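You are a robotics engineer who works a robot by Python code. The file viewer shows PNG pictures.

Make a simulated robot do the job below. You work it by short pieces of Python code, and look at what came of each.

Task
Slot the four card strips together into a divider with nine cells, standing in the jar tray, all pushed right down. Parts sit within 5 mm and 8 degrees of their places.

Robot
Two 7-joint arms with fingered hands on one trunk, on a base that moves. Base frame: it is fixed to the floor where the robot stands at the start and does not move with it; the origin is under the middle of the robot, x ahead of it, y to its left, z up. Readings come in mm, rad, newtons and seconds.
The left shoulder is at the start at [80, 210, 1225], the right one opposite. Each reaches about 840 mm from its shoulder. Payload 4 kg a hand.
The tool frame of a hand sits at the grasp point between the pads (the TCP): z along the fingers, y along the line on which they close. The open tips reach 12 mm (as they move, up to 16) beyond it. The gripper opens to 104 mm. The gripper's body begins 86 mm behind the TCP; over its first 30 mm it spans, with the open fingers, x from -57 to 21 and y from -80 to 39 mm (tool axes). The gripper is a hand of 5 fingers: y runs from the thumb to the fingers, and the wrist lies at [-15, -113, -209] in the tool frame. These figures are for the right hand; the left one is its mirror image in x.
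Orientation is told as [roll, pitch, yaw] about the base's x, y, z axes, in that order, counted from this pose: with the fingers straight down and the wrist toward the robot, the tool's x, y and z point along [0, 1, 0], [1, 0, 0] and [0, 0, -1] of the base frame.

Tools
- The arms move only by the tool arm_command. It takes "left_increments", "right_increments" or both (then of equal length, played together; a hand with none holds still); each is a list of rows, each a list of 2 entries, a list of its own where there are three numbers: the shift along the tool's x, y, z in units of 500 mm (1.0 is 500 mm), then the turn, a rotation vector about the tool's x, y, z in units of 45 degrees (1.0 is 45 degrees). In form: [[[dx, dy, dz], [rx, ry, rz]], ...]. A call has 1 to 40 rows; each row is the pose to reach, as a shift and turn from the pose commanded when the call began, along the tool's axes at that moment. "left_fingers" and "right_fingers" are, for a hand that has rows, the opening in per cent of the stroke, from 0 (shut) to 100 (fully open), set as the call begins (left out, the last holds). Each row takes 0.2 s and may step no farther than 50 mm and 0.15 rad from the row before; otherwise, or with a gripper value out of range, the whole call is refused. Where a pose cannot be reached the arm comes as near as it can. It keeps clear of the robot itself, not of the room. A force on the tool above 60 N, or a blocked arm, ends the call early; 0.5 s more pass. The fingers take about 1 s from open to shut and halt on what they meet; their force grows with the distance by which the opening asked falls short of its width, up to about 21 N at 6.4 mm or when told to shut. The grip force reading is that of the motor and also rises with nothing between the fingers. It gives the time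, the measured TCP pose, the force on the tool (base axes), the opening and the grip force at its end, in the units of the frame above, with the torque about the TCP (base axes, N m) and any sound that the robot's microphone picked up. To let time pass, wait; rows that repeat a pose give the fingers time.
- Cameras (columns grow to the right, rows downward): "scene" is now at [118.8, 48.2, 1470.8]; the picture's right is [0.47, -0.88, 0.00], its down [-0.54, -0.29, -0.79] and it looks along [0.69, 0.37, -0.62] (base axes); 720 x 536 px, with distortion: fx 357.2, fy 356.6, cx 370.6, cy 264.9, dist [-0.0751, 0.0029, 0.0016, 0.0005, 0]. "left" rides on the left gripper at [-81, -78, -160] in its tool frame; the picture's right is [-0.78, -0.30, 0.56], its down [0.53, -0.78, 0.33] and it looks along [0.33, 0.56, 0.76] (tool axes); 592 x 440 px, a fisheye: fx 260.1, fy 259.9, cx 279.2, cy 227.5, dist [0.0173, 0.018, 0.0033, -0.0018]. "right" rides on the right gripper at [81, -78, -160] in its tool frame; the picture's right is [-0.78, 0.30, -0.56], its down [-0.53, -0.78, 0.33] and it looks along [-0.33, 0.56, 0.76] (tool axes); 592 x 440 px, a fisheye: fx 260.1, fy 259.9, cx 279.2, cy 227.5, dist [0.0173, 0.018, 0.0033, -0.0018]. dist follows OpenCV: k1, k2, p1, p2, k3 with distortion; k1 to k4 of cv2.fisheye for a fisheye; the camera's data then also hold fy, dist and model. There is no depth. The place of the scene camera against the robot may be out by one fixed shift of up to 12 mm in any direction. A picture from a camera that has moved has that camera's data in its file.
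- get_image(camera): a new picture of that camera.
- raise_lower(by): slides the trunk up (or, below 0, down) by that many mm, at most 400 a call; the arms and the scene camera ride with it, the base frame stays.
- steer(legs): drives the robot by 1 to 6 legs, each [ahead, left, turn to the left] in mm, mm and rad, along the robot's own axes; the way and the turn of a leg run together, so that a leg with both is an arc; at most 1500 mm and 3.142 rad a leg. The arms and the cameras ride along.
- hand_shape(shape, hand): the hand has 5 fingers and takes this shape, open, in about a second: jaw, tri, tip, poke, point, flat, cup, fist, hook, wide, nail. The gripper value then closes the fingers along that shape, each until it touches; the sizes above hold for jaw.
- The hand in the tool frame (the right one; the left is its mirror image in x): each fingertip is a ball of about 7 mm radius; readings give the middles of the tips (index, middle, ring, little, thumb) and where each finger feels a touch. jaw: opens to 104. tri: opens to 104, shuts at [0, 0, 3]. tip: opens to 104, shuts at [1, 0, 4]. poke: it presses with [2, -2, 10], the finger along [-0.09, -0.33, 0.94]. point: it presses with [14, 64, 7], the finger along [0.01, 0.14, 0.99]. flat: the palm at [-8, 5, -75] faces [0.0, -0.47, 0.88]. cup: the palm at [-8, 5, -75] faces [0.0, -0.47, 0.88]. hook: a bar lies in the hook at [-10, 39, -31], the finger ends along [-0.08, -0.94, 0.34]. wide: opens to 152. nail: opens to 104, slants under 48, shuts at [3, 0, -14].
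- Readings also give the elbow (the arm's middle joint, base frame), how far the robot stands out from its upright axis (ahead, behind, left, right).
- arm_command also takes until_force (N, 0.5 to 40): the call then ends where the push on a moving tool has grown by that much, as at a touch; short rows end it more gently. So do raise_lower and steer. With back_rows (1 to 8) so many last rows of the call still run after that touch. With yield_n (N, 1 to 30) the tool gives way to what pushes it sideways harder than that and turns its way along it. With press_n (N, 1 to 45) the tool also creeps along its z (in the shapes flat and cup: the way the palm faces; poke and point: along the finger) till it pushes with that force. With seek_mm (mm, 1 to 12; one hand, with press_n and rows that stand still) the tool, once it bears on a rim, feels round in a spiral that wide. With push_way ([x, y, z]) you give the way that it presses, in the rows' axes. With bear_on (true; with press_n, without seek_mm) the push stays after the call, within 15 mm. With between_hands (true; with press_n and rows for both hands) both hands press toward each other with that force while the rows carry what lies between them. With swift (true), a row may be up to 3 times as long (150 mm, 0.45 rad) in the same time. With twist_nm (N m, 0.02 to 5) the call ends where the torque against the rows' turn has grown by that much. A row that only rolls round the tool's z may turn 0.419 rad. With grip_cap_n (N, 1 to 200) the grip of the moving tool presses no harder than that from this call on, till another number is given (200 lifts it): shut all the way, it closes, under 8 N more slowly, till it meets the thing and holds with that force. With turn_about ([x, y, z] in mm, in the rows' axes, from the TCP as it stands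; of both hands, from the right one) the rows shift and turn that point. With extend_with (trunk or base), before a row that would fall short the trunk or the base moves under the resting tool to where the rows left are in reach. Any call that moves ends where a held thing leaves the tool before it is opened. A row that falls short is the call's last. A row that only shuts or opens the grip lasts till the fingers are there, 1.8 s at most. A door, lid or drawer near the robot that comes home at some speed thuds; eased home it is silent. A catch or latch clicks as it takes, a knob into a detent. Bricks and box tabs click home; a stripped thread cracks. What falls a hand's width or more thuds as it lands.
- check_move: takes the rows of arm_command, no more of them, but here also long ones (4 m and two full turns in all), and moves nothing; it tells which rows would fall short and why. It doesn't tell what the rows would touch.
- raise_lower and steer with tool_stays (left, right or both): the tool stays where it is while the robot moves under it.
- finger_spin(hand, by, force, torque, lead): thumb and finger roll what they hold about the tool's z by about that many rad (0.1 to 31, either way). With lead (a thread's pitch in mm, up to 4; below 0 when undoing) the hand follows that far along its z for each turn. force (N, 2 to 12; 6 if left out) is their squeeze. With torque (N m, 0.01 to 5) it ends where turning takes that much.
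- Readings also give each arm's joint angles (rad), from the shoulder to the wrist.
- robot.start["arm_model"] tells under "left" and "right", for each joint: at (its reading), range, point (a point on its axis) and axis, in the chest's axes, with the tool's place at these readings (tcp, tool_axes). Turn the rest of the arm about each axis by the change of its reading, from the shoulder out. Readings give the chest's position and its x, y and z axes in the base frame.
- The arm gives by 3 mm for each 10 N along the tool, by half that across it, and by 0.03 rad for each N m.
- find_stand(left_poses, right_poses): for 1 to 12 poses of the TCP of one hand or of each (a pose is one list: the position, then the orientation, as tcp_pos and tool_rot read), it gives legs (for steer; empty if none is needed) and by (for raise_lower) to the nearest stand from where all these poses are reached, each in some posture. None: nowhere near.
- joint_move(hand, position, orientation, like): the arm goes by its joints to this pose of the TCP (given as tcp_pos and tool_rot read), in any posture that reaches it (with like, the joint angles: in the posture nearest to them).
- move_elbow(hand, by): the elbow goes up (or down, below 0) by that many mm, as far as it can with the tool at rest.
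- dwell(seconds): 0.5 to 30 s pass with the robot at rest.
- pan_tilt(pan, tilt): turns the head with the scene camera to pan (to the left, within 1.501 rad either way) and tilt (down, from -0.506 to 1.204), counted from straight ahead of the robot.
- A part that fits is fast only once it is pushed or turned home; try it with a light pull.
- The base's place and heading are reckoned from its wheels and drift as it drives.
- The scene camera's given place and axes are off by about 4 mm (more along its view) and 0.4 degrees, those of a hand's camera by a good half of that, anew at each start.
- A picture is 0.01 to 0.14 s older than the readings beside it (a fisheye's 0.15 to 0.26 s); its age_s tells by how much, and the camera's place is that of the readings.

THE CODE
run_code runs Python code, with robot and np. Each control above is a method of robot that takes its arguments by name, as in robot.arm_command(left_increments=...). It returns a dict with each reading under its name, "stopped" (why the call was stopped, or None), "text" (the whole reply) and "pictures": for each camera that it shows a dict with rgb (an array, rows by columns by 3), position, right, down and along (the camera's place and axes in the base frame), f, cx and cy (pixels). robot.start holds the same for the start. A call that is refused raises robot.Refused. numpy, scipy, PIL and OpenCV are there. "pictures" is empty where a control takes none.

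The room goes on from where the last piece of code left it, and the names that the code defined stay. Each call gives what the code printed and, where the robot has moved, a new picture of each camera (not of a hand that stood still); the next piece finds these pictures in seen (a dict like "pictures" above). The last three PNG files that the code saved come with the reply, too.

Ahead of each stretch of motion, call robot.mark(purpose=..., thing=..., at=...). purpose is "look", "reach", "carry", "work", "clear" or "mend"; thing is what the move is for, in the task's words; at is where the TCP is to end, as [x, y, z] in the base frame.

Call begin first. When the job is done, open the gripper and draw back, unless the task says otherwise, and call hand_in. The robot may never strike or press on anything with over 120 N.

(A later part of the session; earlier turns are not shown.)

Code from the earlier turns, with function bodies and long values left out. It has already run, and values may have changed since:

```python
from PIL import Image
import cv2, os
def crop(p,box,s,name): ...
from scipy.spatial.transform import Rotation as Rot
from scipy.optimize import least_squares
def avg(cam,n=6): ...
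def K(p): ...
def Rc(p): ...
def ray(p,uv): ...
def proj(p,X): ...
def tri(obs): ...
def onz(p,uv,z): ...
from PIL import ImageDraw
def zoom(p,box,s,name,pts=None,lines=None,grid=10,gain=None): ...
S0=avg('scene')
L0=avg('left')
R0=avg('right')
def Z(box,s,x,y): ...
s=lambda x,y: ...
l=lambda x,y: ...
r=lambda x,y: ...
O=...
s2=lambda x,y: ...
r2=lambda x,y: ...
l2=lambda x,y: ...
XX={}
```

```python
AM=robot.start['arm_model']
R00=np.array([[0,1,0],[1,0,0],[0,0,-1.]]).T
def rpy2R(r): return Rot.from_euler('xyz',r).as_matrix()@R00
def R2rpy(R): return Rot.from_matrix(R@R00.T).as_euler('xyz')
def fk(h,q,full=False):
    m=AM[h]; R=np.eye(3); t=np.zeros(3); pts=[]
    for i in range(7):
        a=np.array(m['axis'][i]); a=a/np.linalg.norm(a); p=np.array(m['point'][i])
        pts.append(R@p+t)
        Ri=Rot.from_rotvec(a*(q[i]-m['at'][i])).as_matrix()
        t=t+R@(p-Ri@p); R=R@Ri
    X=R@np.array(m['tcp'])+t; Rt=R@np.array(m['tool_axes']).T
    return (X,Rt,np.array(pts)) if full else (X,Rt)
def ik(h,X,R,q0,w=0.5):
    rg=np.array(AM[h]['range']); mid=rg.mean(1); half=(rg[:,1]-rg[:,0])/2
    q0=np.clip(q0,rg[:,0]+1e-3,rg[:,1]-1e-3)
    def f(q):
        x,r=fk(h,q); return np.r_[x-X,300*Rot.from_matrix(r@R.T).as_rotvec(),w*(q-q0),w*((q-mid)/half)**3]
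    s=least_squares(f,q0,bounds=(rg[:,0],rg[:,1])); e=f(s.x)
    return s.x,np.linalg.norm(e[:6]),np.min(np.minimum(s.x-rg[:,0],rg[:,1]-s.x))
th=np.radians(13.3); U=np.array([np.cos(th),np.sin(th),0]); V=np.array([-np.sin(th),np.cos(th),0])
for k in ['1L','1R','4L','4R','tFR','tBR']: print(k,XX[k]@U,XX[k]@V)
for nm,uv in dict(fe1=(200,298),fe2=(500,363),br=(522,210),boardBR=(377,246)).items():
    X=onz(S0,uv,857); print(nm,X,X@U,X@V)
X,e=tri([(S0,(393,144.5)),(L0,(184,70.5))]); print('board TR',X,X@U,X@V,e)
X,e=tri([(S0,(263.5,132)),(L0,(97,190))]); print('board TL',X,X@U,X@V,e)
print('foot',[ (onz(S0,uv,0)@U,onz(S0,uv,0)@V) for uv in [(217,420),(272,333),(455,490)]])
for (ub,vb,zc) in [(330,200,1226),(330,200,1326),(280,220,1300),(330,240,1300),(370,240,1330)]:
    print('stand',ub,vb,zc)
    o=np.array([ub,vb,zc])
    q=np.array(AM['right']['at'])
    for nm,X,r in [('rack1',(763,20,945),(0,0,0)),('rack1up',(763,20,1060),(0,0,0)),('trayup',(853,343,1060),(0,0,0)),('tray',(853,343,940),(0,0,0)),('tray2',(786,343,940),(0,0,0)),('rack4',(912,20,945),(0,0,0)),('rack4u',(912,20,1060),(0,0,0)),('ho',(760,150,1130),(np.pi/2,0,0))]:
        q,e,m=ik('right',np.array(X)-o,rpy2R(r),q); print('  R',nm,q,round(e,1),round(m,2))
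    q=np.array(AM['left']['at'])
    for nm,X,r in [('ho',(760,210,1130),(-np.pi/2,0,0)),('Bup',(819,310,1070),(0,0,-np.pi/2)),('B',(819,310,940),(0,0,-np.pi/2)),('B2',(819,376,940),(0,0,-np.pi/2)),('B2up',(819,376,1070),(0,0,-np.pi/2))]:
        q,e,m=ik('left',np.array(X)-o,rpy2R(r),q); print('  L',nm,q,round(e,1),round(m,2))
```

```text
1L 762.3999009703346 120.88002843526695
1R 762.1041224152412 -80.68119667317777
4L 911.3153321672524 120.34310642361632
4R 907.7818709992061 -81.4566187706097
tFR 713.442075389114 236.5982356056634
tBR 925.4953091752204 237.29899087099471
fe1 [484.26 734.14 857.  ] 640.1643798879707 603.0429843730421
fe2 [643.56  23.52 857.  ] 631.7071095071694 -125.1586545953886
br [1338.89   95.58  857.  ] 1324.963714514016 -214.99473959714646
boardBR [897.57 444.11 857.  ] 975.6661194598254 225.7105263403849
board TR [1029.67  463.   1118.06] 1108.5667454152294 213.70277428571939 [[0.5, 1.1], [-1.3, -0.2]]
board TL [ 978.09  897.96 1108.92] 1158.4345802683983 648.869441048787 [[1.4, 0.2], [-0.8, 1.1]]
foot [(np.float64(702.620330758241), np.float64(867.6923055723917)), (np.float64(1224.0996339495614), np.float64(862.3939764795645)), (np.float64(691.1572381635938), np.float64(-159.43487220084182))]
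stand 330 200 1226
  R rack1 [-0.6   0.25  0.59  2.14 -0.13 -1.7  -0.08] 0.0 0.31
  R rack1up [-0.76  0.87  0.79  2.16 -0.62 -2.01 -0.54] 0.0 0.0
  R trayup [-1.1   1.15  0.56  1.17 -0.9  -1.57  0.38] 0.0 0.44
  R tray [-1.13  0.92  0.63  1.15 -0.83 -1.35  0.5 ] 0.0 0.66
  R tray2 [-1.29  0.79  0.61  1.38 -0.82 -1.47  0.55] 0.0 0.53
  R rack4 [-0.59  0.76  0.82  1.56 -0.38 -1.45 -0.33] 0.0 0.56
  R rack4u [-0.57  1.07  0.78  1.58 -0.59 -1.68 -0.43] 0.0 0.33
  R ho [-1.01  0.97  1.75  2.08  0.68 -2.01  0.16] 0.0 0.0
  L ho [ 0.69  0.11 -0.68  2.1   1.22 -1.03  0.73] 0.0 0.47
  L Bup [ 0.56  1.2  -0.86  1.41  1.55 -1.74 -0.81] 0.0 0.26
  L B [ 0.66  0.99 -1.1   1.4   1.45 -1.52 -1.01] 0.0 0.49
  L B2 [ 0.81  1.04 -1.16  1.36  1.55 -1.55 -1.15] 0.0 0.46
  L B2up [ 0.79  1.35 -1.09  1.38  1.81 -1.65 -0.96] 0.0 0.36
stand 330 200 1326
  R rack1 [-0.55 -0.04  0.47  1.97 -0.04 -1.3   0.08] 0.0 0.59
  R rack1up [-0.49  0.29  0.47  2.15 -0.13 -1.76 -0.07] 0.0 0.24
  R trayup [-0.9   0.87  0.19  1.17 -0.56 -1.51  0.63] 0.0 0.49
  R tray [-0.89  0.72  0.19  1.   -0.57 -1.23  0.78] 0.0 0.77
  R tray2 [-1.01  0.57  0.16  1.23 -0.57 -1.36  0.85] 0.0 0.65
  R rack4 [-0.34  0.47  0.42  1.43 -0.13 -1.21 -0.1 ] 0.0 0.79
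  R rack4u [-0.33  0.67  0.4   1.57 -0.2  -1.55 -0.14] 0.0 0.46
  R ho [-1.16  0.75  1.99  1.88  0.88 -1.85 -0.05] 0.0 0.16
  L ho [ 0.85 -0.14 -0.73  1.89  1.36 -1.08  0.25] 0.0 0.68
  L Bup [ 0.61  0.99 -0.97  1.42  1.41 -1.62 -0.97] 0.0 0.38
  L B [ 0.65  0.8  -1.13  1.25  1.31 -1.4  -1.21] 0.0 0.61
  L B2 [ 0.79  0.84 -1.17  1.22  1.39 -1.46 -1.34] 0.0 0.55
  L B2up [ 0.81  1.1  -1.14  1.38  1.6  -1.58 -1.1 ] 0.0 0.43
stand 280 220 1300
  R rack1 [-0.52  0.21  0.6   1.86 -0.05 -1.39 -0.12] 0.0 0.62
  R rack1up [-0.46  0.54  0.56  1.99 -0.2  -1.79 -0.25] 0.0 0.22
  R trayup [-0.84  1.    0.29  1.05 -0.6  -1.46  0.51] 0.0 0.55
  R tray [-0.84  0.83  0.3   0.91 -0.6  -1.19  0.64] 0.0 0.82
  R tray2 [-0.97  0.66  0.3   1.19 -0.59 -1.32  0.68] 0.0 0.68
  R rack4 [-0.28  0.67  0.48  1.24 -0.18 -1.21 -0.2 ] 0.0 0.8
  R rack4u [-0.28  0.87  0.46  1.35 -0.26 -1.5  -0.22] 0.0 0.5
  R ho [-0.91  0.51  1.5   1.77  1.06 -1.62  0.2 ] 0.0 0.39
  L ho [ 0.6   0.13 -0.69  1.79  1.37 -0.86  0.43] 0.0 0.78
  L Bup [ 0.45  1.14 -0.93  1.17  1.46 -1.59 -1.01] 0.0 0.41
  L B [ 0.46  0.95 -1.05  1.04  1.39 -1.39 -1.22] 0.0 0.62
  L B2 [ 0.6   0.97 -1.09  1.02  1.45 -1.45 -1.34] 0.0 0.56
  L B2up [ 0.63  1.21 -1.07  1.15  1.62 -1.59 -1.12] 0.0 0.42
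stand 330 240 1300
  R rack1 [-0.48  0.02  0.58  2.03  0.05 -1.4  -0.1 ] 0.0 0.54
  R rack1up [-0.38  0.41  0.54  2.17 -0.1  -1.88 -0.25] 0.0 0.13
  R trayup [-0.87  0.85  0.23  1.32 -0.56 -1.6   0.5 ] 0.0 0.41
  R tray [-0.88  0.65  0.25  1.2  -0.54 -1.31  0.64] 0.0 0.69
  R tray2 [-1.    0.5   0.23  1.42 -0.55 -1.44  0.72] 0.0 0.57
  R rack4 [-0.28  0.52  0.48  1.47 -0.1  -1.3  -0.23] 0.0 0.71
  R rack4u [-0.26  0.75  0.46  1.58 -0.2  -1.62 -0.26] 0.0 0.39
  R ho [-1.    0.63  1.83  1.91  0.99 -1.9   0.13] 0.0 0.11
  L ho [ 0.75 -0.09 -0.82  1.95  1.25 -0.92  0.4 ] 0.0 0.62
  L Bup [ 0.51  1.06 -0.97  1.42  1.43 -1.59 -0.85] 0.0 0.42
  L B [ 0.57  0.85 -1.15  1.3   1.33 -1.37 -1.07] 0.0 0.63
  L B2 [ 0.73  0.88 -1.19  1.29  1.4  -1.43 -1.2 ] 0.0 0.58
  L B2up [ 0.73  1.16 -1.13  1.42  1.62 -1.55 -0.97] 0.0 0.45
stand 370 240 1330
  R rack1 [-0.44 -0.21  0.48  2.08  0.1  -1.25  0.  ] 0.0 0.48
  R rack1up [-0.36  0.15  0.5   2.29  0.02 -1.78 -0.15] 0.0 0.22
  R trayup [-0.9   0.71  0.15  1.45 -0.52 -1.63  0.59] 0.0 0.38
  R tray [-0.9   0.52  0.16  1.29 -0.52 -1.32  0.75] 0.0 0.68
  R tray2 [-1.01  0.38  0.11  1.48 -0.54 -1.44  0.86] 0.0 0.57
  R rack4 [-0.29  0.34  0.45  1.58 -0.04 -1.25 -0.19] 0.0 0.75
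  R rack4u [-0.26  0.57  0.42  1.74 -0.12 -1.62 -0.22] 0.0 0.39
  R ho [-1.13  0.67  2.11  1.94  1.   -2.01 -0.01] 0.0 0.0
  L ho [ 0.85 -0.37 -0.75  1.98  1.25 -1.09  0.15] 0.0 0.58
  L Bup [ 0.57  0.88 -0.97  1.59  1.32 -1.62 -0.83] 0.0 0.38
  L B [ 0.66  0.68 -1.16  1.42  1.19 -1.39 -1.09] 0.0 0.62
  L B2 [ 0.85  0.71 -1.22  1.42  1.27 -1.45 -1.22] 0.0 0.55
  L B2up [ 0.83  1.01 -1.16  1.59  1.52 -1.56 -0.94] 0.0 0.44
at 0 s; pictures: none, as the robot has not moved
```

```python
tgt=310*U+210*V
leg=Rot.from_euler('z',-th/2).apply(tgt-np.array([-0.8,1.2,0]))
tcp_end=tgt+Rot.from_euler('z',th).apply([493,33,1136+80])
robot.mark(purpose='reach',thing='card strips in the rack',at=[float(x) for x in tcp_end])
r=robot.steer(legs=[[float(leg[0]),float(leg[1]),float(th)]]); print(r['stopped'],r['robot x, y, heading'])
r=robot.raise_lower(by=80)
r=robot.pan_tilt(pan=0.0,tilt=0.95); print(r['text']); last=r
```

```text
None [254.6, 282.6, 0.233]
time_s: 5.9
left_tcp_pos: [590.2, 755.9, 1190.8]
left_tool_rot: [-0.001, 0.004, 0.234]
left_wrist_force: [0.5, -0.8, 0.5]
left_wrist_torque: [0.01, 0.0, 0.03]
left_gripper_width: 103.7
left_gripper_force: 0.0
left_shape: jaw
left_fingertips: [[-6.1, 57.7, 2.7], [11.0, 59.4, 4.3], [27.8, 61.0, 0.0], [42.8, 57.7, -18.9], [-0.6, -59.2, 2.2]]
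left_joint angles: [1.04, 1.007, -0.449, 1.873, 0.871, -2.014, 0.033]
left_elbow: [346.8, 736.7, 1127.6]
right_tcp_pos: [724.2, 424.3, 1215.9]
right_tool_rot: [-0.002, 0.002, 0.233]
right_wrist_force: [0.2, 0.7, -0.6]
right_wrist_torque: [-0.01, 0.02, -0.01]
right_gripper_width: 103.4
right_gripper_force: 0.1
right_shape: jaw
right_fingertips: [[6.0, 58.4, 3.3], [-10.8, 58.7, 3.7], [-28.1, 59.2, 0.0], [-43.0, 58.0, -19.2], [0.3, -59.0, 1.8]]
right_joint angles: [-0.826, 1.112, 0.227, 1.583, -0.658, -2.016, 0.173]
right_elbow: [502.1, 319.5, 1154.4]
trunk travel left (down, up): [-680.0, 160.0]
robot x, y, heading: [254.6, 282.6, 0.233]
stands out: [569.0, 270.0, 496.0, 299.0]
chest position: [255.3, 279.6, 1303.2]
chest axes: [[0.9733, 0.2296, -0.0024], [-0.2296, 0.9733, -0.0017], [0.0019, 0.0022, 1.0]]
head pan, tilt: [0.0, 0.949]
at 6 s; pictures: scene, right, left
```

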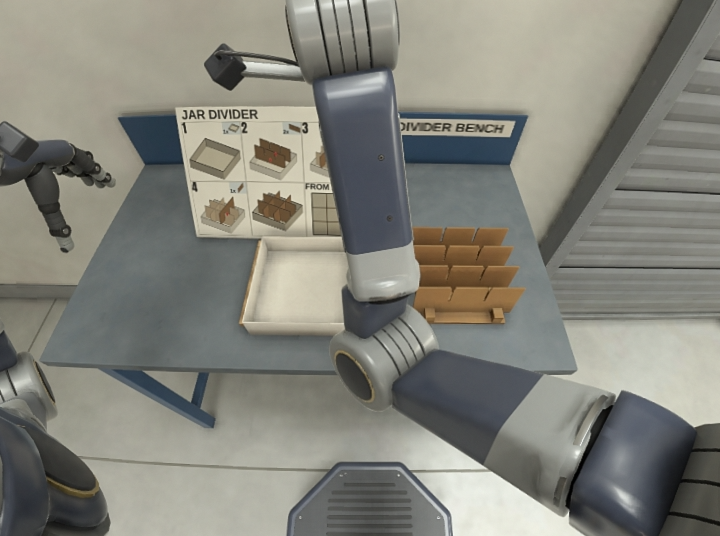

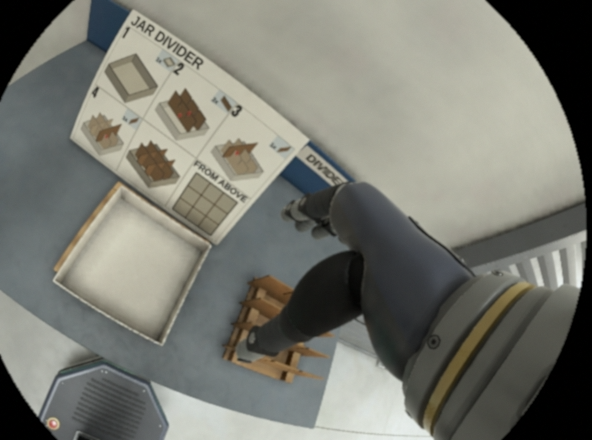

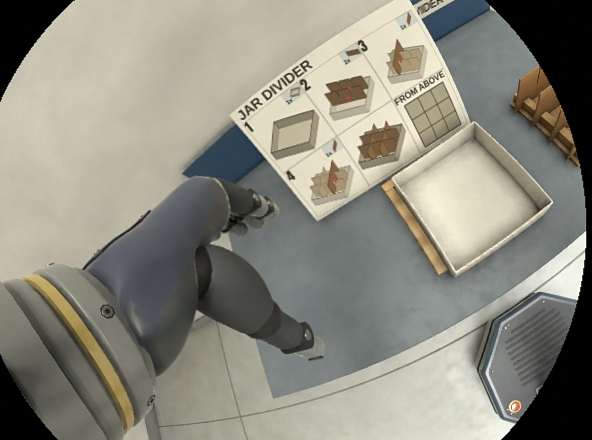

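```python
S1=avg('scene');L1=avg('left');R1=avg('right')
zoom(L1,(370,110,565,290),6,'a.png')
zoom(R1,(40,170,225,355),6,'b.png')
zoom(L1,(225,0,480,230),5,'c.png',grid=0)
```

```text
at 6 s; pictures: a.png, b.png, c.png
```

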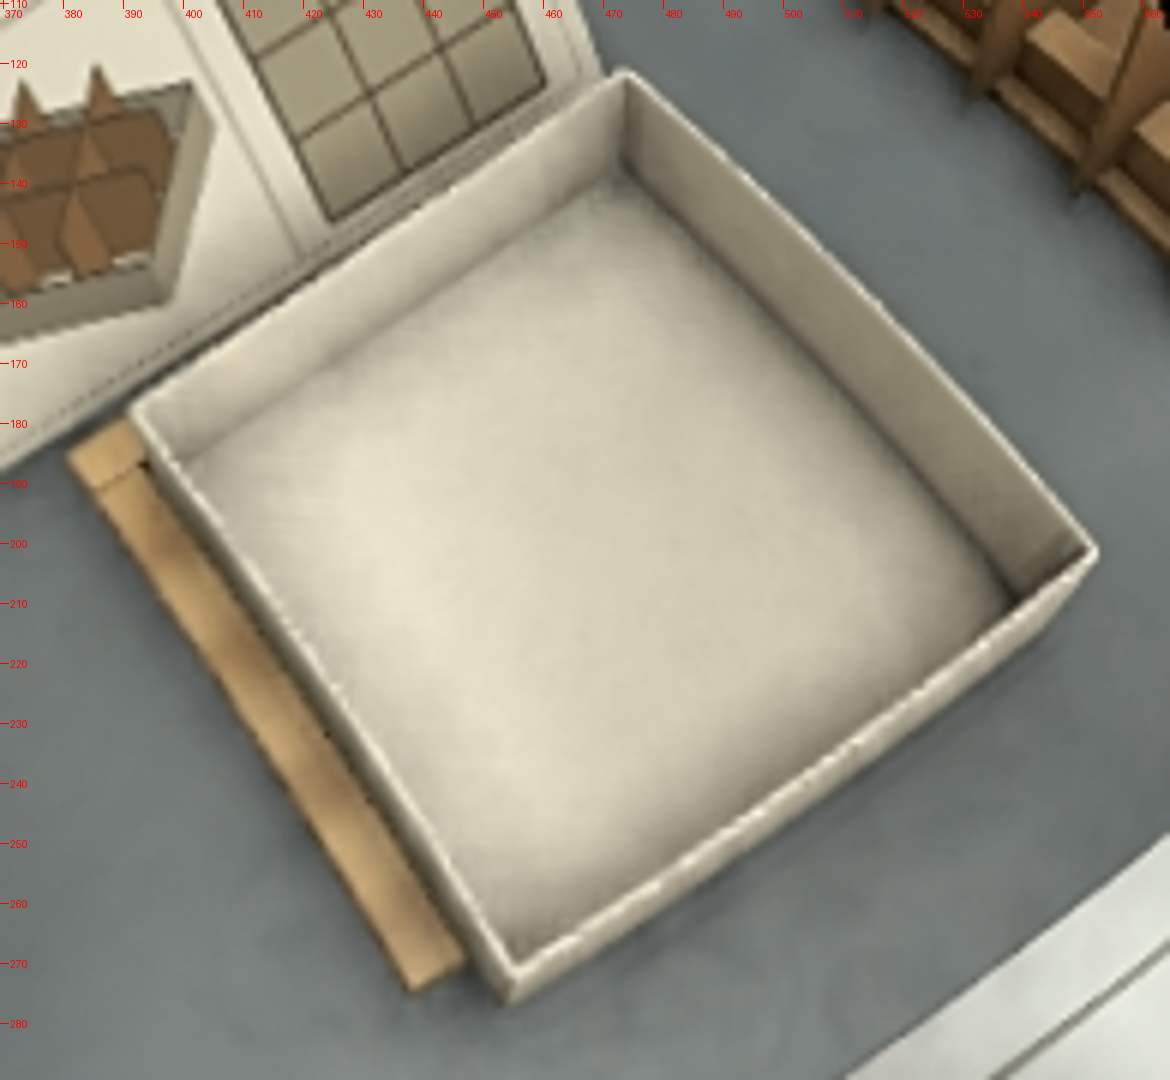

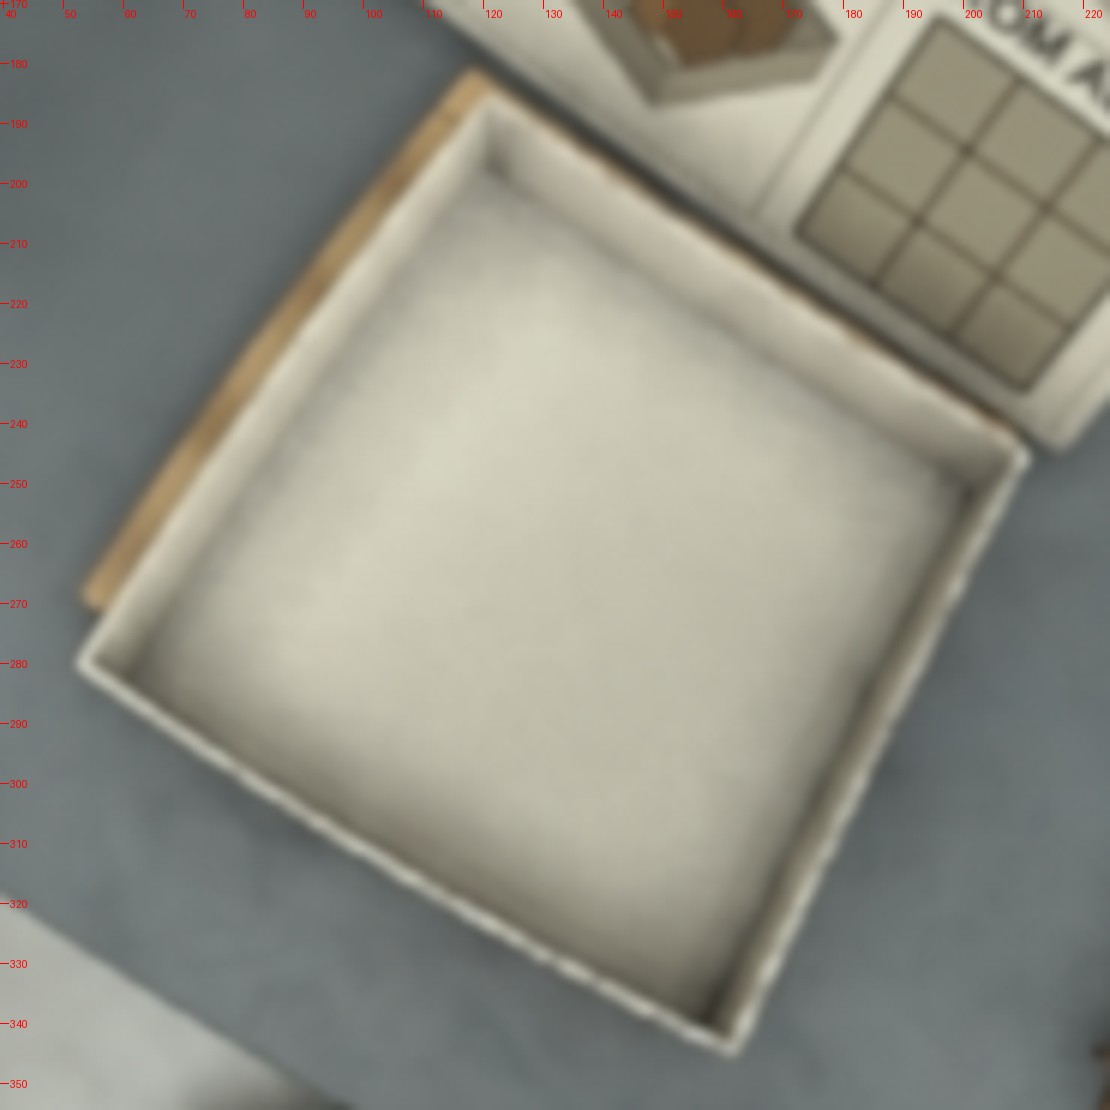

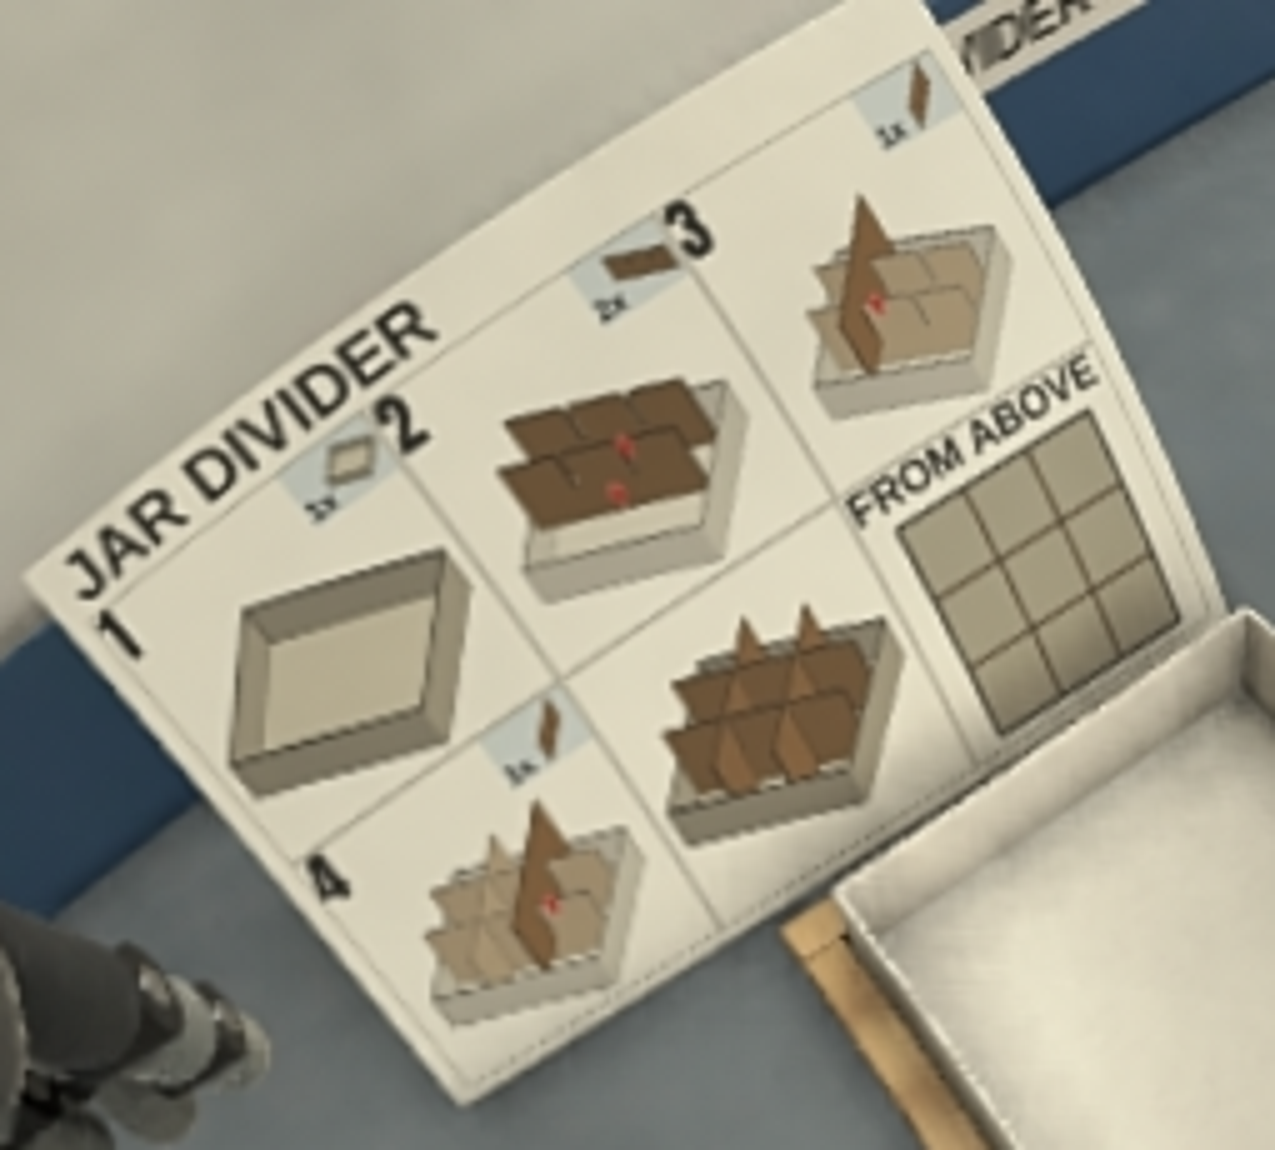

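```python
zoom(S1,(405,215,535,335),8,'a.png')
zoom(S1,(230,225,360,345),8,'b.png')
zoom(R1,(215,265,345,395),8,'c.png')
```

```text
at 6 s; pictures: a.png, b.png, c.png
```

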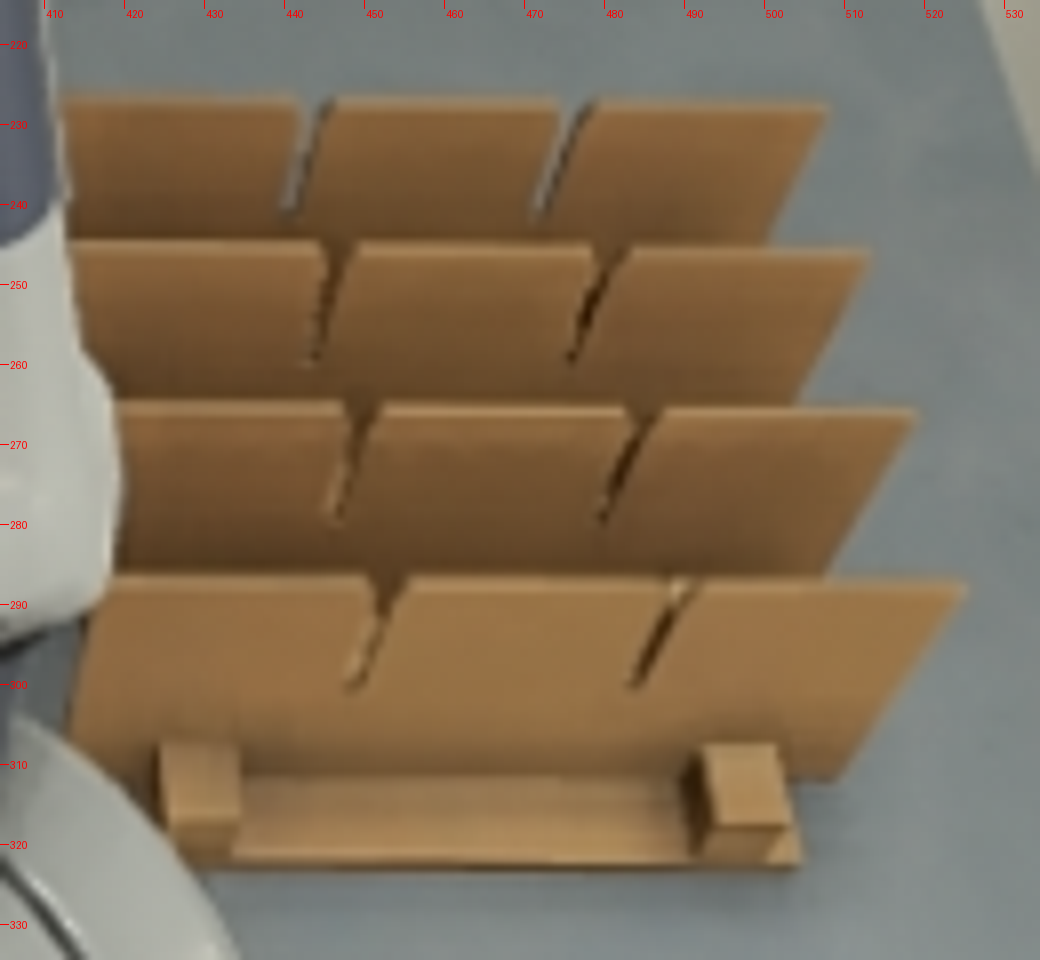

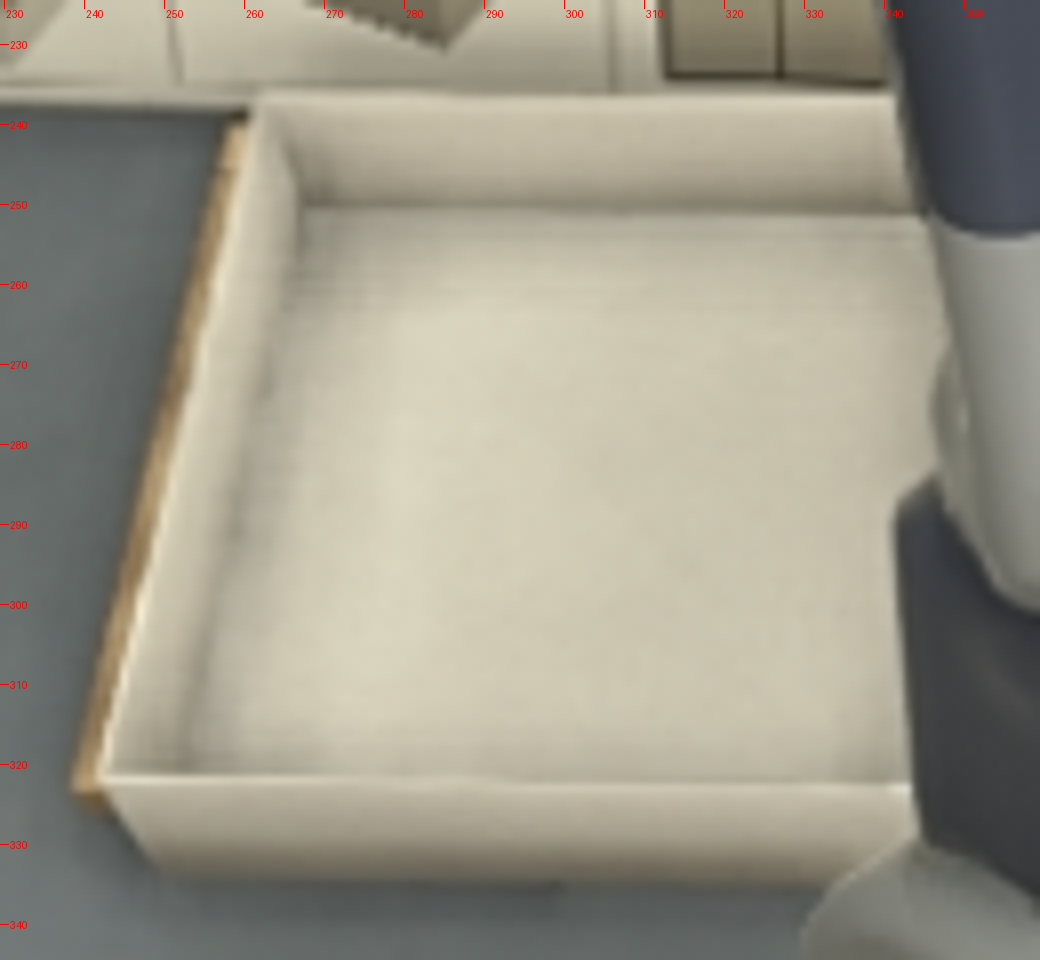

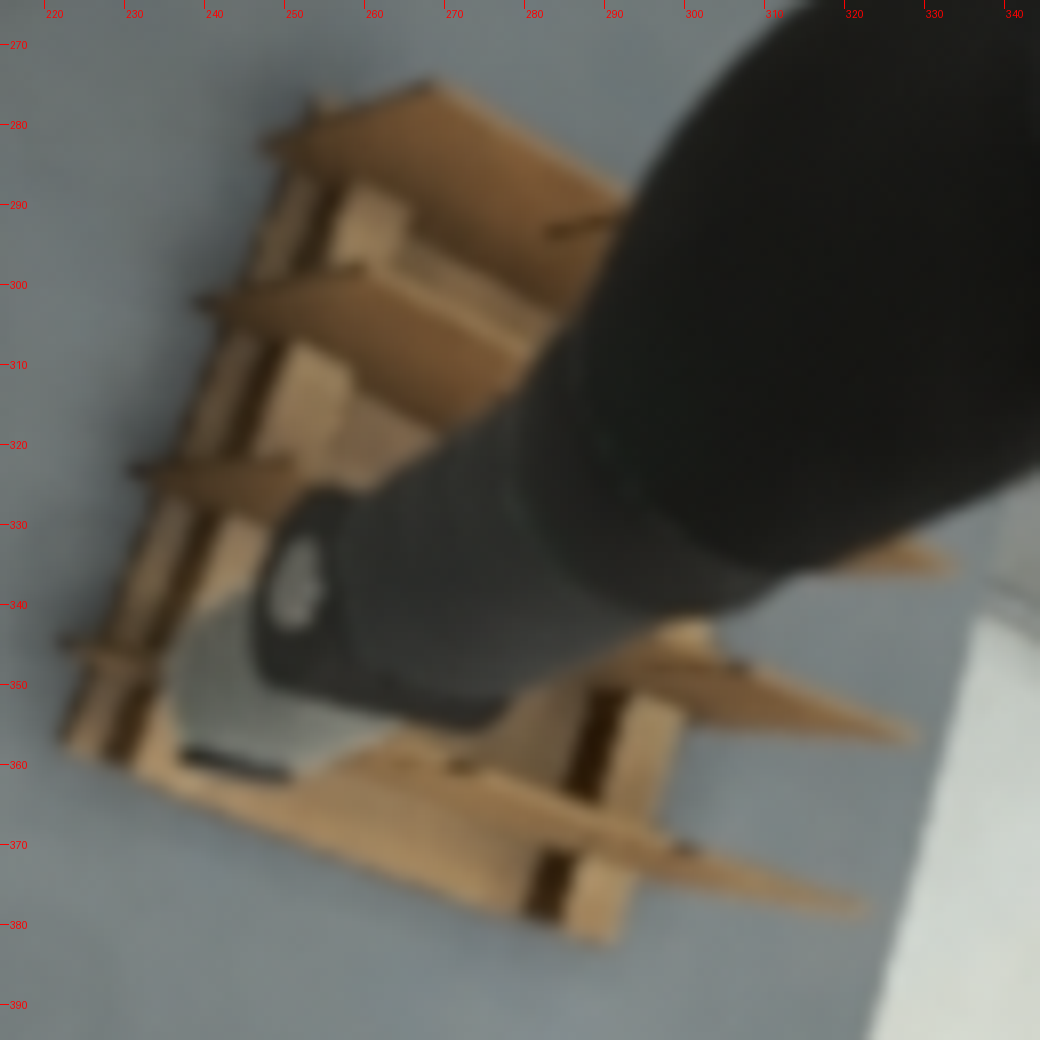

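```python
Wm=np.array([U,V,[0,0,1.]])  # base->work
def W(p):
    if p.get('W'): return p
    q=dict(p)
    for k in ('position','right','down','along'): q[k]=Wm@np.array(p[k],float)
    q['W']=True; return q
S0,L0,R0,S1,L1,R1=[W(p) for p in (S0,L0,R0,S1,L1,R1)]
l=lambda x,y:Z((370,110),6,x,y); r=lambda x,y:Z((40,170),6,x,y); s=lambda x,y:Z((230,225),8,x,y)
O={'BL':[s(258,95),l(135,410),r(483,98)],'BR':[None,l(625,74),r(1026,457)],'FR':[None,l(1094,551),r(733,1049)],'FL':[s(103,779),l(514,975),r(82,664)],
'floorBL':[s(300,206),None,r(497,178)],'floorBR':[None,l(622,172),None]}
for k,v in O.items():
    obs=[(p,u) for p,u in zip((S1,L1,R1),v) if u is not None]
    if len(obs)<2: continue
    X,e=tri(obs); print(k,X,e, tri(obs[1:])[0] if len(obs)==3 else '')
s=lambda x,y:Z((405,215),8,x,y); r=lambda x,y:Z((215,265),8,x,y)
for k,a,b in [('1R',s(968,584),r(878,911)),('2R',s(919,411),r(924,738)),('3R',s(872,252),r(960,568))]:
    print(k,*tri([(S1,a),(R1,b)]))
print(onz(R1,r(438,82),961), onz(R1,r(367,268),961))
for p in (S1,L1,R1): print(p['position'])
```

```text
BL [930.6  454.54 919.12] [[0.3, 0.9], [0.4, -0.7], [-0.4, -1.1]] [933.15 454.72 912.15]
BR [936.69 242.12 903.51] [[0.4, 0.3], [0.1, -0.5]] 
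FR [724.94 244.42 906.34] [[0.2, 0.2], [0.0, -0.3]] 
FL [725.54 456.47 912.47] [[0.8, 0.4], [0.5, -0.4], [-1.0, -1.0]] [725.75 456.22 905.34]
floorBL [922.96 445.56 883.57] [[2.1, -0.5], [-2.2, -0.7]] 
1R [773.5  -77.25 960.78] [[-0.2, 0.3], [0.3, -0.1]]
2R [822.23 -76.73 962.06] [[-0.3, 0.4], [0.4, -0.1]]
3R [871.8  -76.57 961.11] [[-0.5, 0.7], [0.7, -0.3]]
[921.23 126.15 961.  ] [871.09 126.87 961.  ]
[ 424.41  214.42 1524.7 ]
[ 671.64  519.11 1349.  ]
[ 725.    326.26 1375.8 ]
at 6 s; pictures: none, as the robot has not moved
```

```python
from scipy.spatial.transform import Slerp
from scipy.interpolate import CubicSpline, PchipInterpolator
def pose(h,r=None):
    r=r or last
    return Wm@np.array(r[h+'_tcp_pos'],float), Wm@rpy2R(r[h+'_tool_rot'])
def RW(roll=0,pitch=0,yaw=0): return rpy2R(np.radians([roll,pitch,yaw]))
def show(r=None,hs=('right','left')):
    r=r or last
    for h in hs:
        X,R=pose(h,r); print(h,X,np.degrees(R2rpy(R)),'F',Wm@np.array(r[h+'_wrist_force']),'T',Wm@np.array(r[h+'_wrist_torque']),'w',r[h+'_gripper_width'],'g',r[h+'_gripper_force'])
    print('t',r['time_s'],'stopped',r['stopped'],{k:v for k,v in r.items() if any(s in k for s in('sound','touch','mean','felt'))})
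def mark(p,t,X): robot.mark(purpose=p,thing=t,at=[round(float(x),1) for x in Wm.T@np.array(X,float)])
def path(X0,R0_,wps,step=40,rstep=0.12,n=None,ease=True):
    Xs=[X0]+[np.array(w[0],float) for w in wps]; Rs=[R0_]
    for w in wps: Rs.append(w[1] if w[1] is not None else Rs[-1])
    d=[max(np.linalg.norm(Xs[i+1]-Xs[i])/step,Rot.from_matrix(Rs[i+1]@Rs[i].T).magnitude()/rstep,1e-3) for i in range(len(wps))]
    s=np.r_[0,np.cumsum(d)]
    cs=PchipInterpolator(s,np.array(Xs)) if len(s)>2 else (lambda t:Xs[0]+np.outer(np.atleast_1d(t)/s[-1],Xs[1]-Xs[0]))
    sl=Slerp(s,Rot.from_matrix(np.array(Rs)))
    N=n or max(1,int(np.ceil(s[-1]*(1.2 if ease else 1)))+(1 if ease else 0))
    while True:
        t=np.arange(1,N+1)/N
        if ease and N>2:
            vv=np.ones(N); vv[0]=vv[-1]=.45
            if N>6: vv[1]=vv[-2]=.8
            t=np.cumsum(vv)/vv.sum()
        t=np.clip(t*s[-1],0,s[-1]); P=np.array(cs(t)); Q=sl(t).as_matrix()
        PP=np.vstack([X0,P]); QQ=np.concatenate([[R0_],Q])
        if n or (np.linalg.norm(np.diff(PP,axis=0),axis=1).max()<49 and max(Rot.from_matrix(QQ[i+1]@QQ[i].T).magnitude() for i in range(N))<.147): break
        N+=1
    return list(zip(P,Q))
def torows(X0,R0_,ps):
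    return [[[float(a) for a in R0_.T@(X-X0)/500],[float(a) for a in Rot.from_matrix(R0_.T@R).as_rotvec()/(np.pi/4)]] for X,R in ps]
def plan(right=None,left=None,hold=0,**kw):
    sp={h:w for h,w in(('right',right),('left',left)) if w is not None}
    ps={h:path(*pose(h),w,**kw) for h,w in sp.items()}
    N=max(len(p) for p in ps.values()); kw2=dict(kw); kw2['n']=N
    out={}
    for h,w in sp.items():
        p=path(*pose(h),w,**kw2); p=p+[p[-1]]*hold
        out[h+'_increments']=torows(*pose(h),p)
    return out
def go(right=None,left=None,rf=None,lf=None,hold=0,opts={},**kw):
    global last
    a=plan(right,left,hold,**kw)
    if rf is not None: a['right_fingers']=float(rf)
    if lf is not None: a['left_fingers']=float(lf)
    last=robot.arm_command(**a,**opts); show(last,[h for h,w in(('right',right),('left',left)) if w is not None]); return last
mark('reach','first card strip',(773,25,1010))
last=robot.hand_shape(shape='tri',hand='right'); print(last['right_fingertips'])
wp=[((776,60,1110),RW()),((773,25,1010),RW())]
print(robot.check_move(**plan(right=wp))['text'])
go(right=wp,rf=24); print(last['text'])
```

```text
[[8.1, 58.5, 3.2], [-8.7, 59.2, 3.7], [-25.0, -6.9, -51.6], [-36.1, -9.4, -55.5], [0.3, -59.0, 1.8]]
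every row is in reach
right fingertips at the last pose, as now bent (base frame): [[800.0, 222.0, 1008.0], [805.0, 206.0, 1007.0], [744.0, 175.0, 1063.0], [745.0, 164.0, 1067.0], [688.0, 187.0, 1009.0]]
right [ 772.08   22.9  1010.5 ] [-0.11  0.11  0.05] F [-0.03  0.31 -0.2 ] T [0.01 0.01 0.06] w 25.6 g 0.2
t 10.0 stopped None {}
time_s: 10.0
left_tcp_pos: [590.2, 755.7, 1190.9]
left_tool_rot: [-0.001, 0.004, 0.234]
left_wrist_force: [0.1, 1.0, -0.5]
left_wrist_torque: [0.01, -0.06, -0.01]
left_gripper_width: 103.7
left_gripper_force: 0.1
left_shape: jaw
left_fingertips: [[-6.1, 57.7, 2.7], [11.0, 59.4, 4.3], [27.8, 61.0, 0.0], [42.8, 57.7, -18.9], [-0.6, -59.2, 2.2]]
left_joint angles: [1.042, 1.007, -0.449, 1.869, 0.869, -2.012, 0.031]
left_elbow: [346.8, 736.7, 1127.6]
right_tcp_pos: [746.1, 199.9, 1010.5]
right_tool_rot: [-0.002, 0.002, 0.233]
right_wrist_force: [-0.1, 0.3, -0.2]
right_wrist_torque: [0.01, 0.01, 0.06]
right_gripper_width: 25.6
right_gripper_force: 0.2
right_shape: tri
right_fingertips: [[8.1, 19.4, 4.3], [-8.1, 19.3, 3.8], [-25.3, -6.4, -55.3], [-36.3, -7.7, -61.6], [0.3, -20.0, 2.8]]
right_joint angles: [-1.04, 0.559, 1.255, 2.046, -0.326, -1.56, -0.45]
right_elbow: [406.8, 244.2, 1047.0]
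right joints allow a turn about the tool's z of: [3.491, -0.873]
trunk travel left (down, up): [-680.0, 160.0]
robot x, y, heading: [254.6, 282.6, 0.233]
stands out: [519.0, 270.0, 496.0, 298.0]
chest position: [255.2, 279.5, 1305.8]
chest axes: [[0.9733, 0.2295, -0.0021], [-0.2296, 0.9733, -0.0011], [0.0018, 0.0016, 1.0]]
head pan, tilt: [0.0, 0.949]
at 10 s; pictures: scene, right
```

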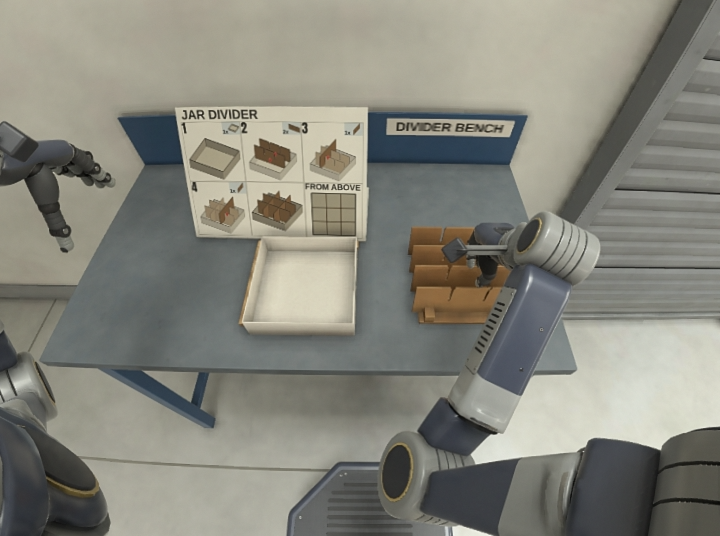

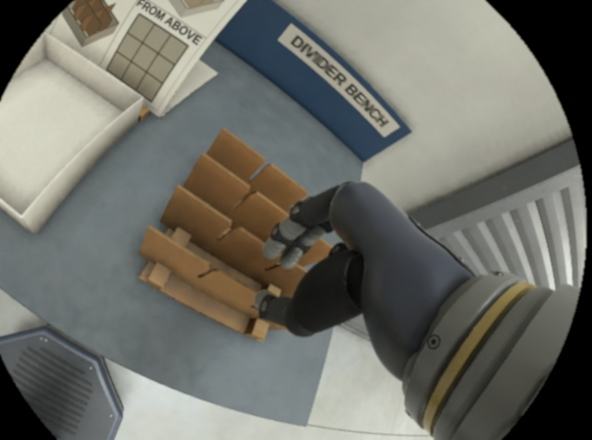

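```python
S2=W(avg('scene'));R2=W(avg('right'));L2=W(avg('left')); st2=last
zoom(R2,(130,115,345,350),5,'a.png')
zoom(S2,(230,225,370,345),8,'b.png')
zoom(R2,(0,20,170,240),5,'c.png')
```

```text
at 10 s; pictures: a.png, b.png, c.png
```

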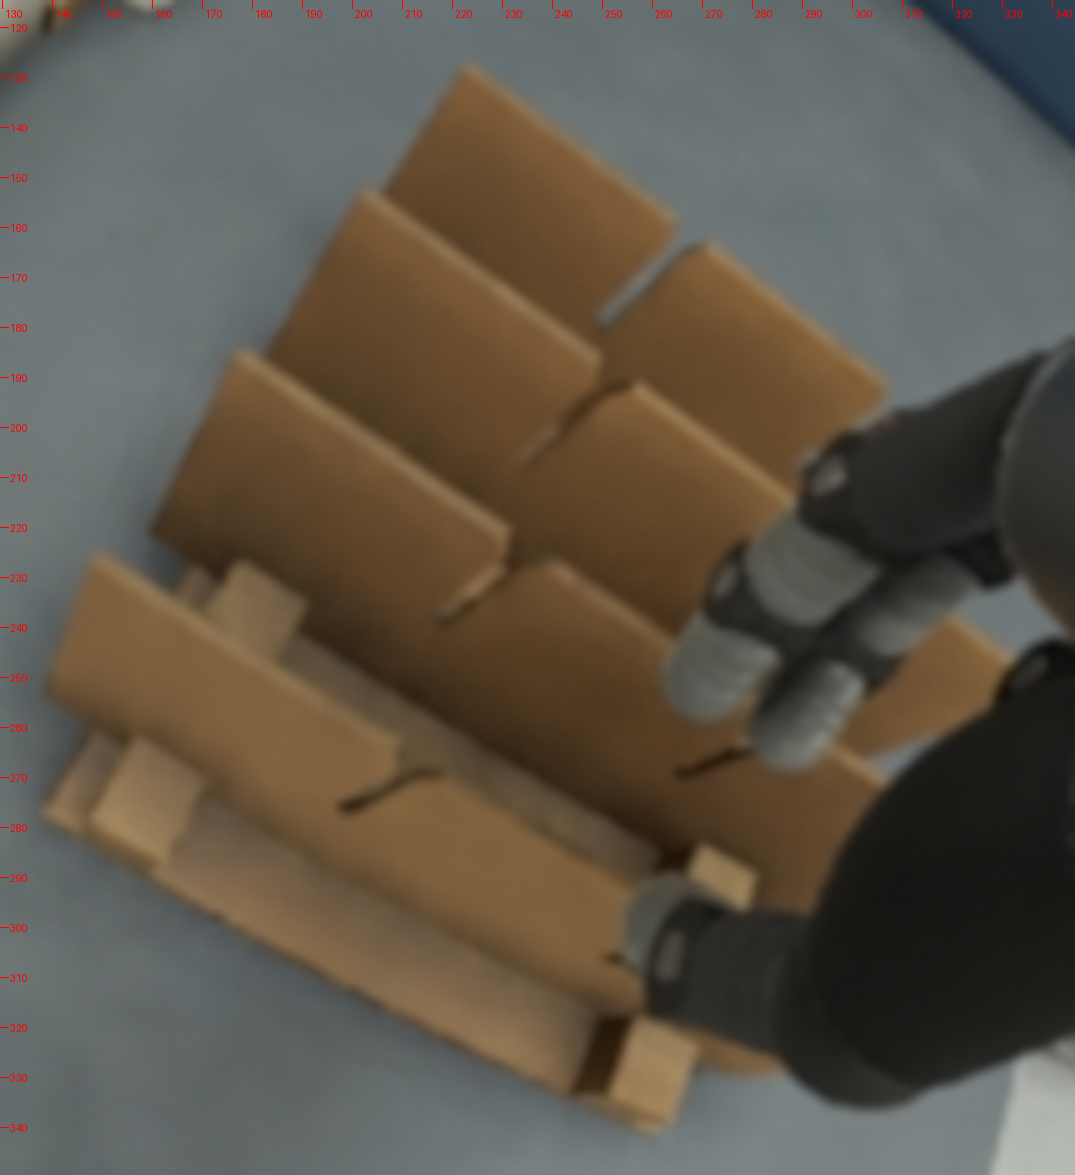

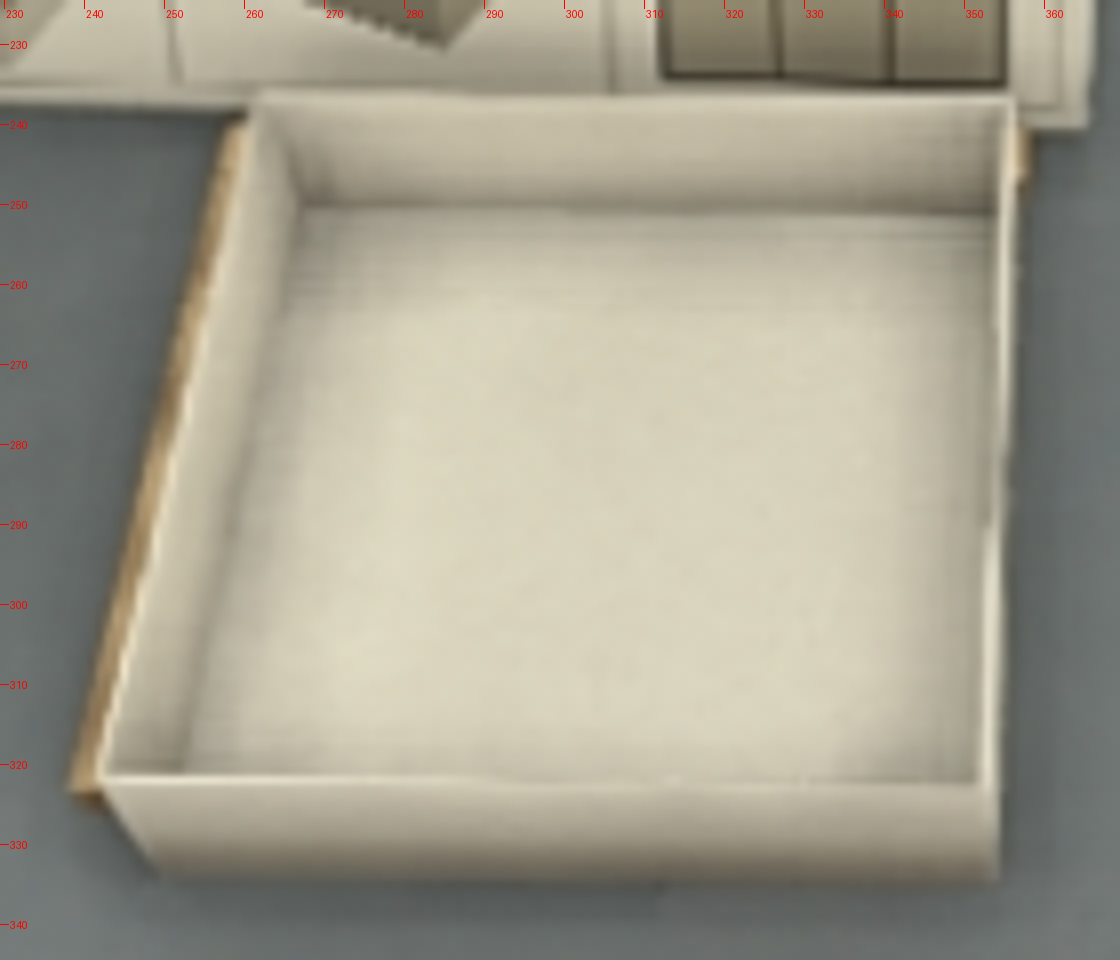

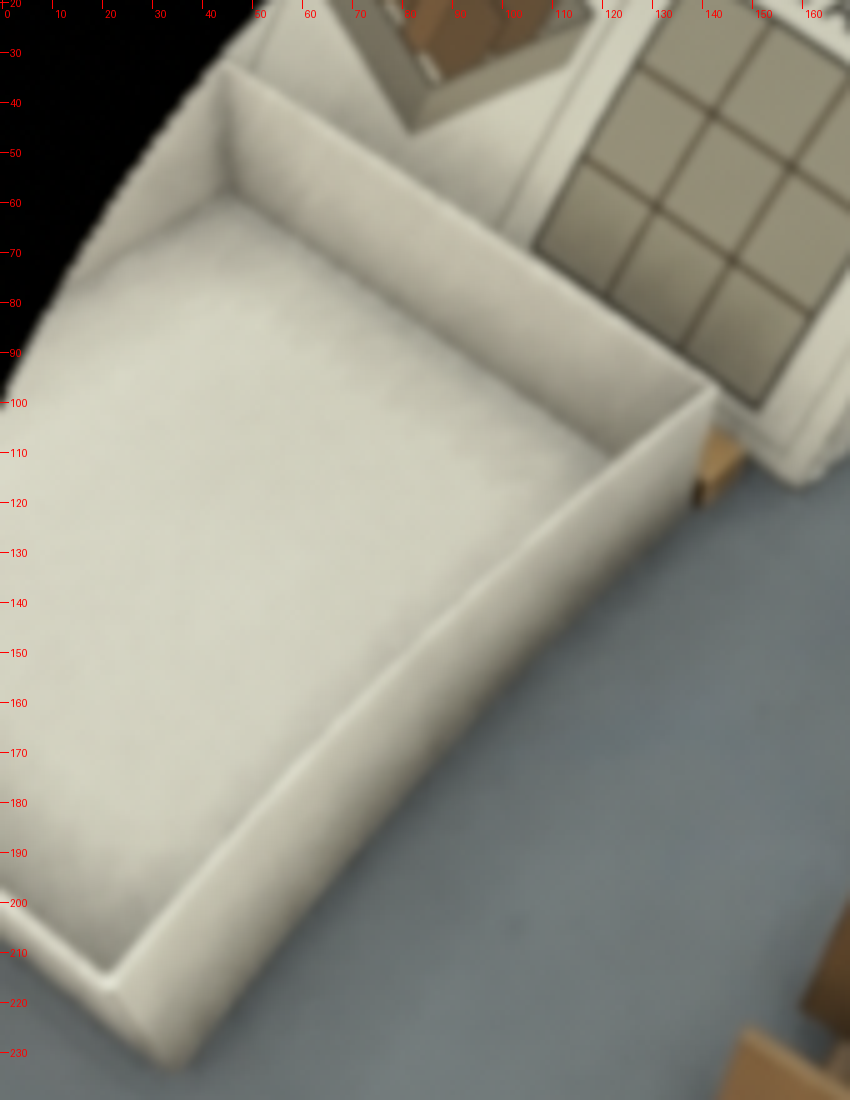

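```python
from scipy.ndimage import map_coordinates, gaussian_filter1d
from matplotlib.path import Path as MPath
```

```text
Traceback (most recent call last):
  File "code12", line 3, in <module>
    from matplotlib.path import Path as MPath
ModuleNotFoundError: No module named 'matplotlib'
at 10 s; pictures: none, as the robot has not moved
```

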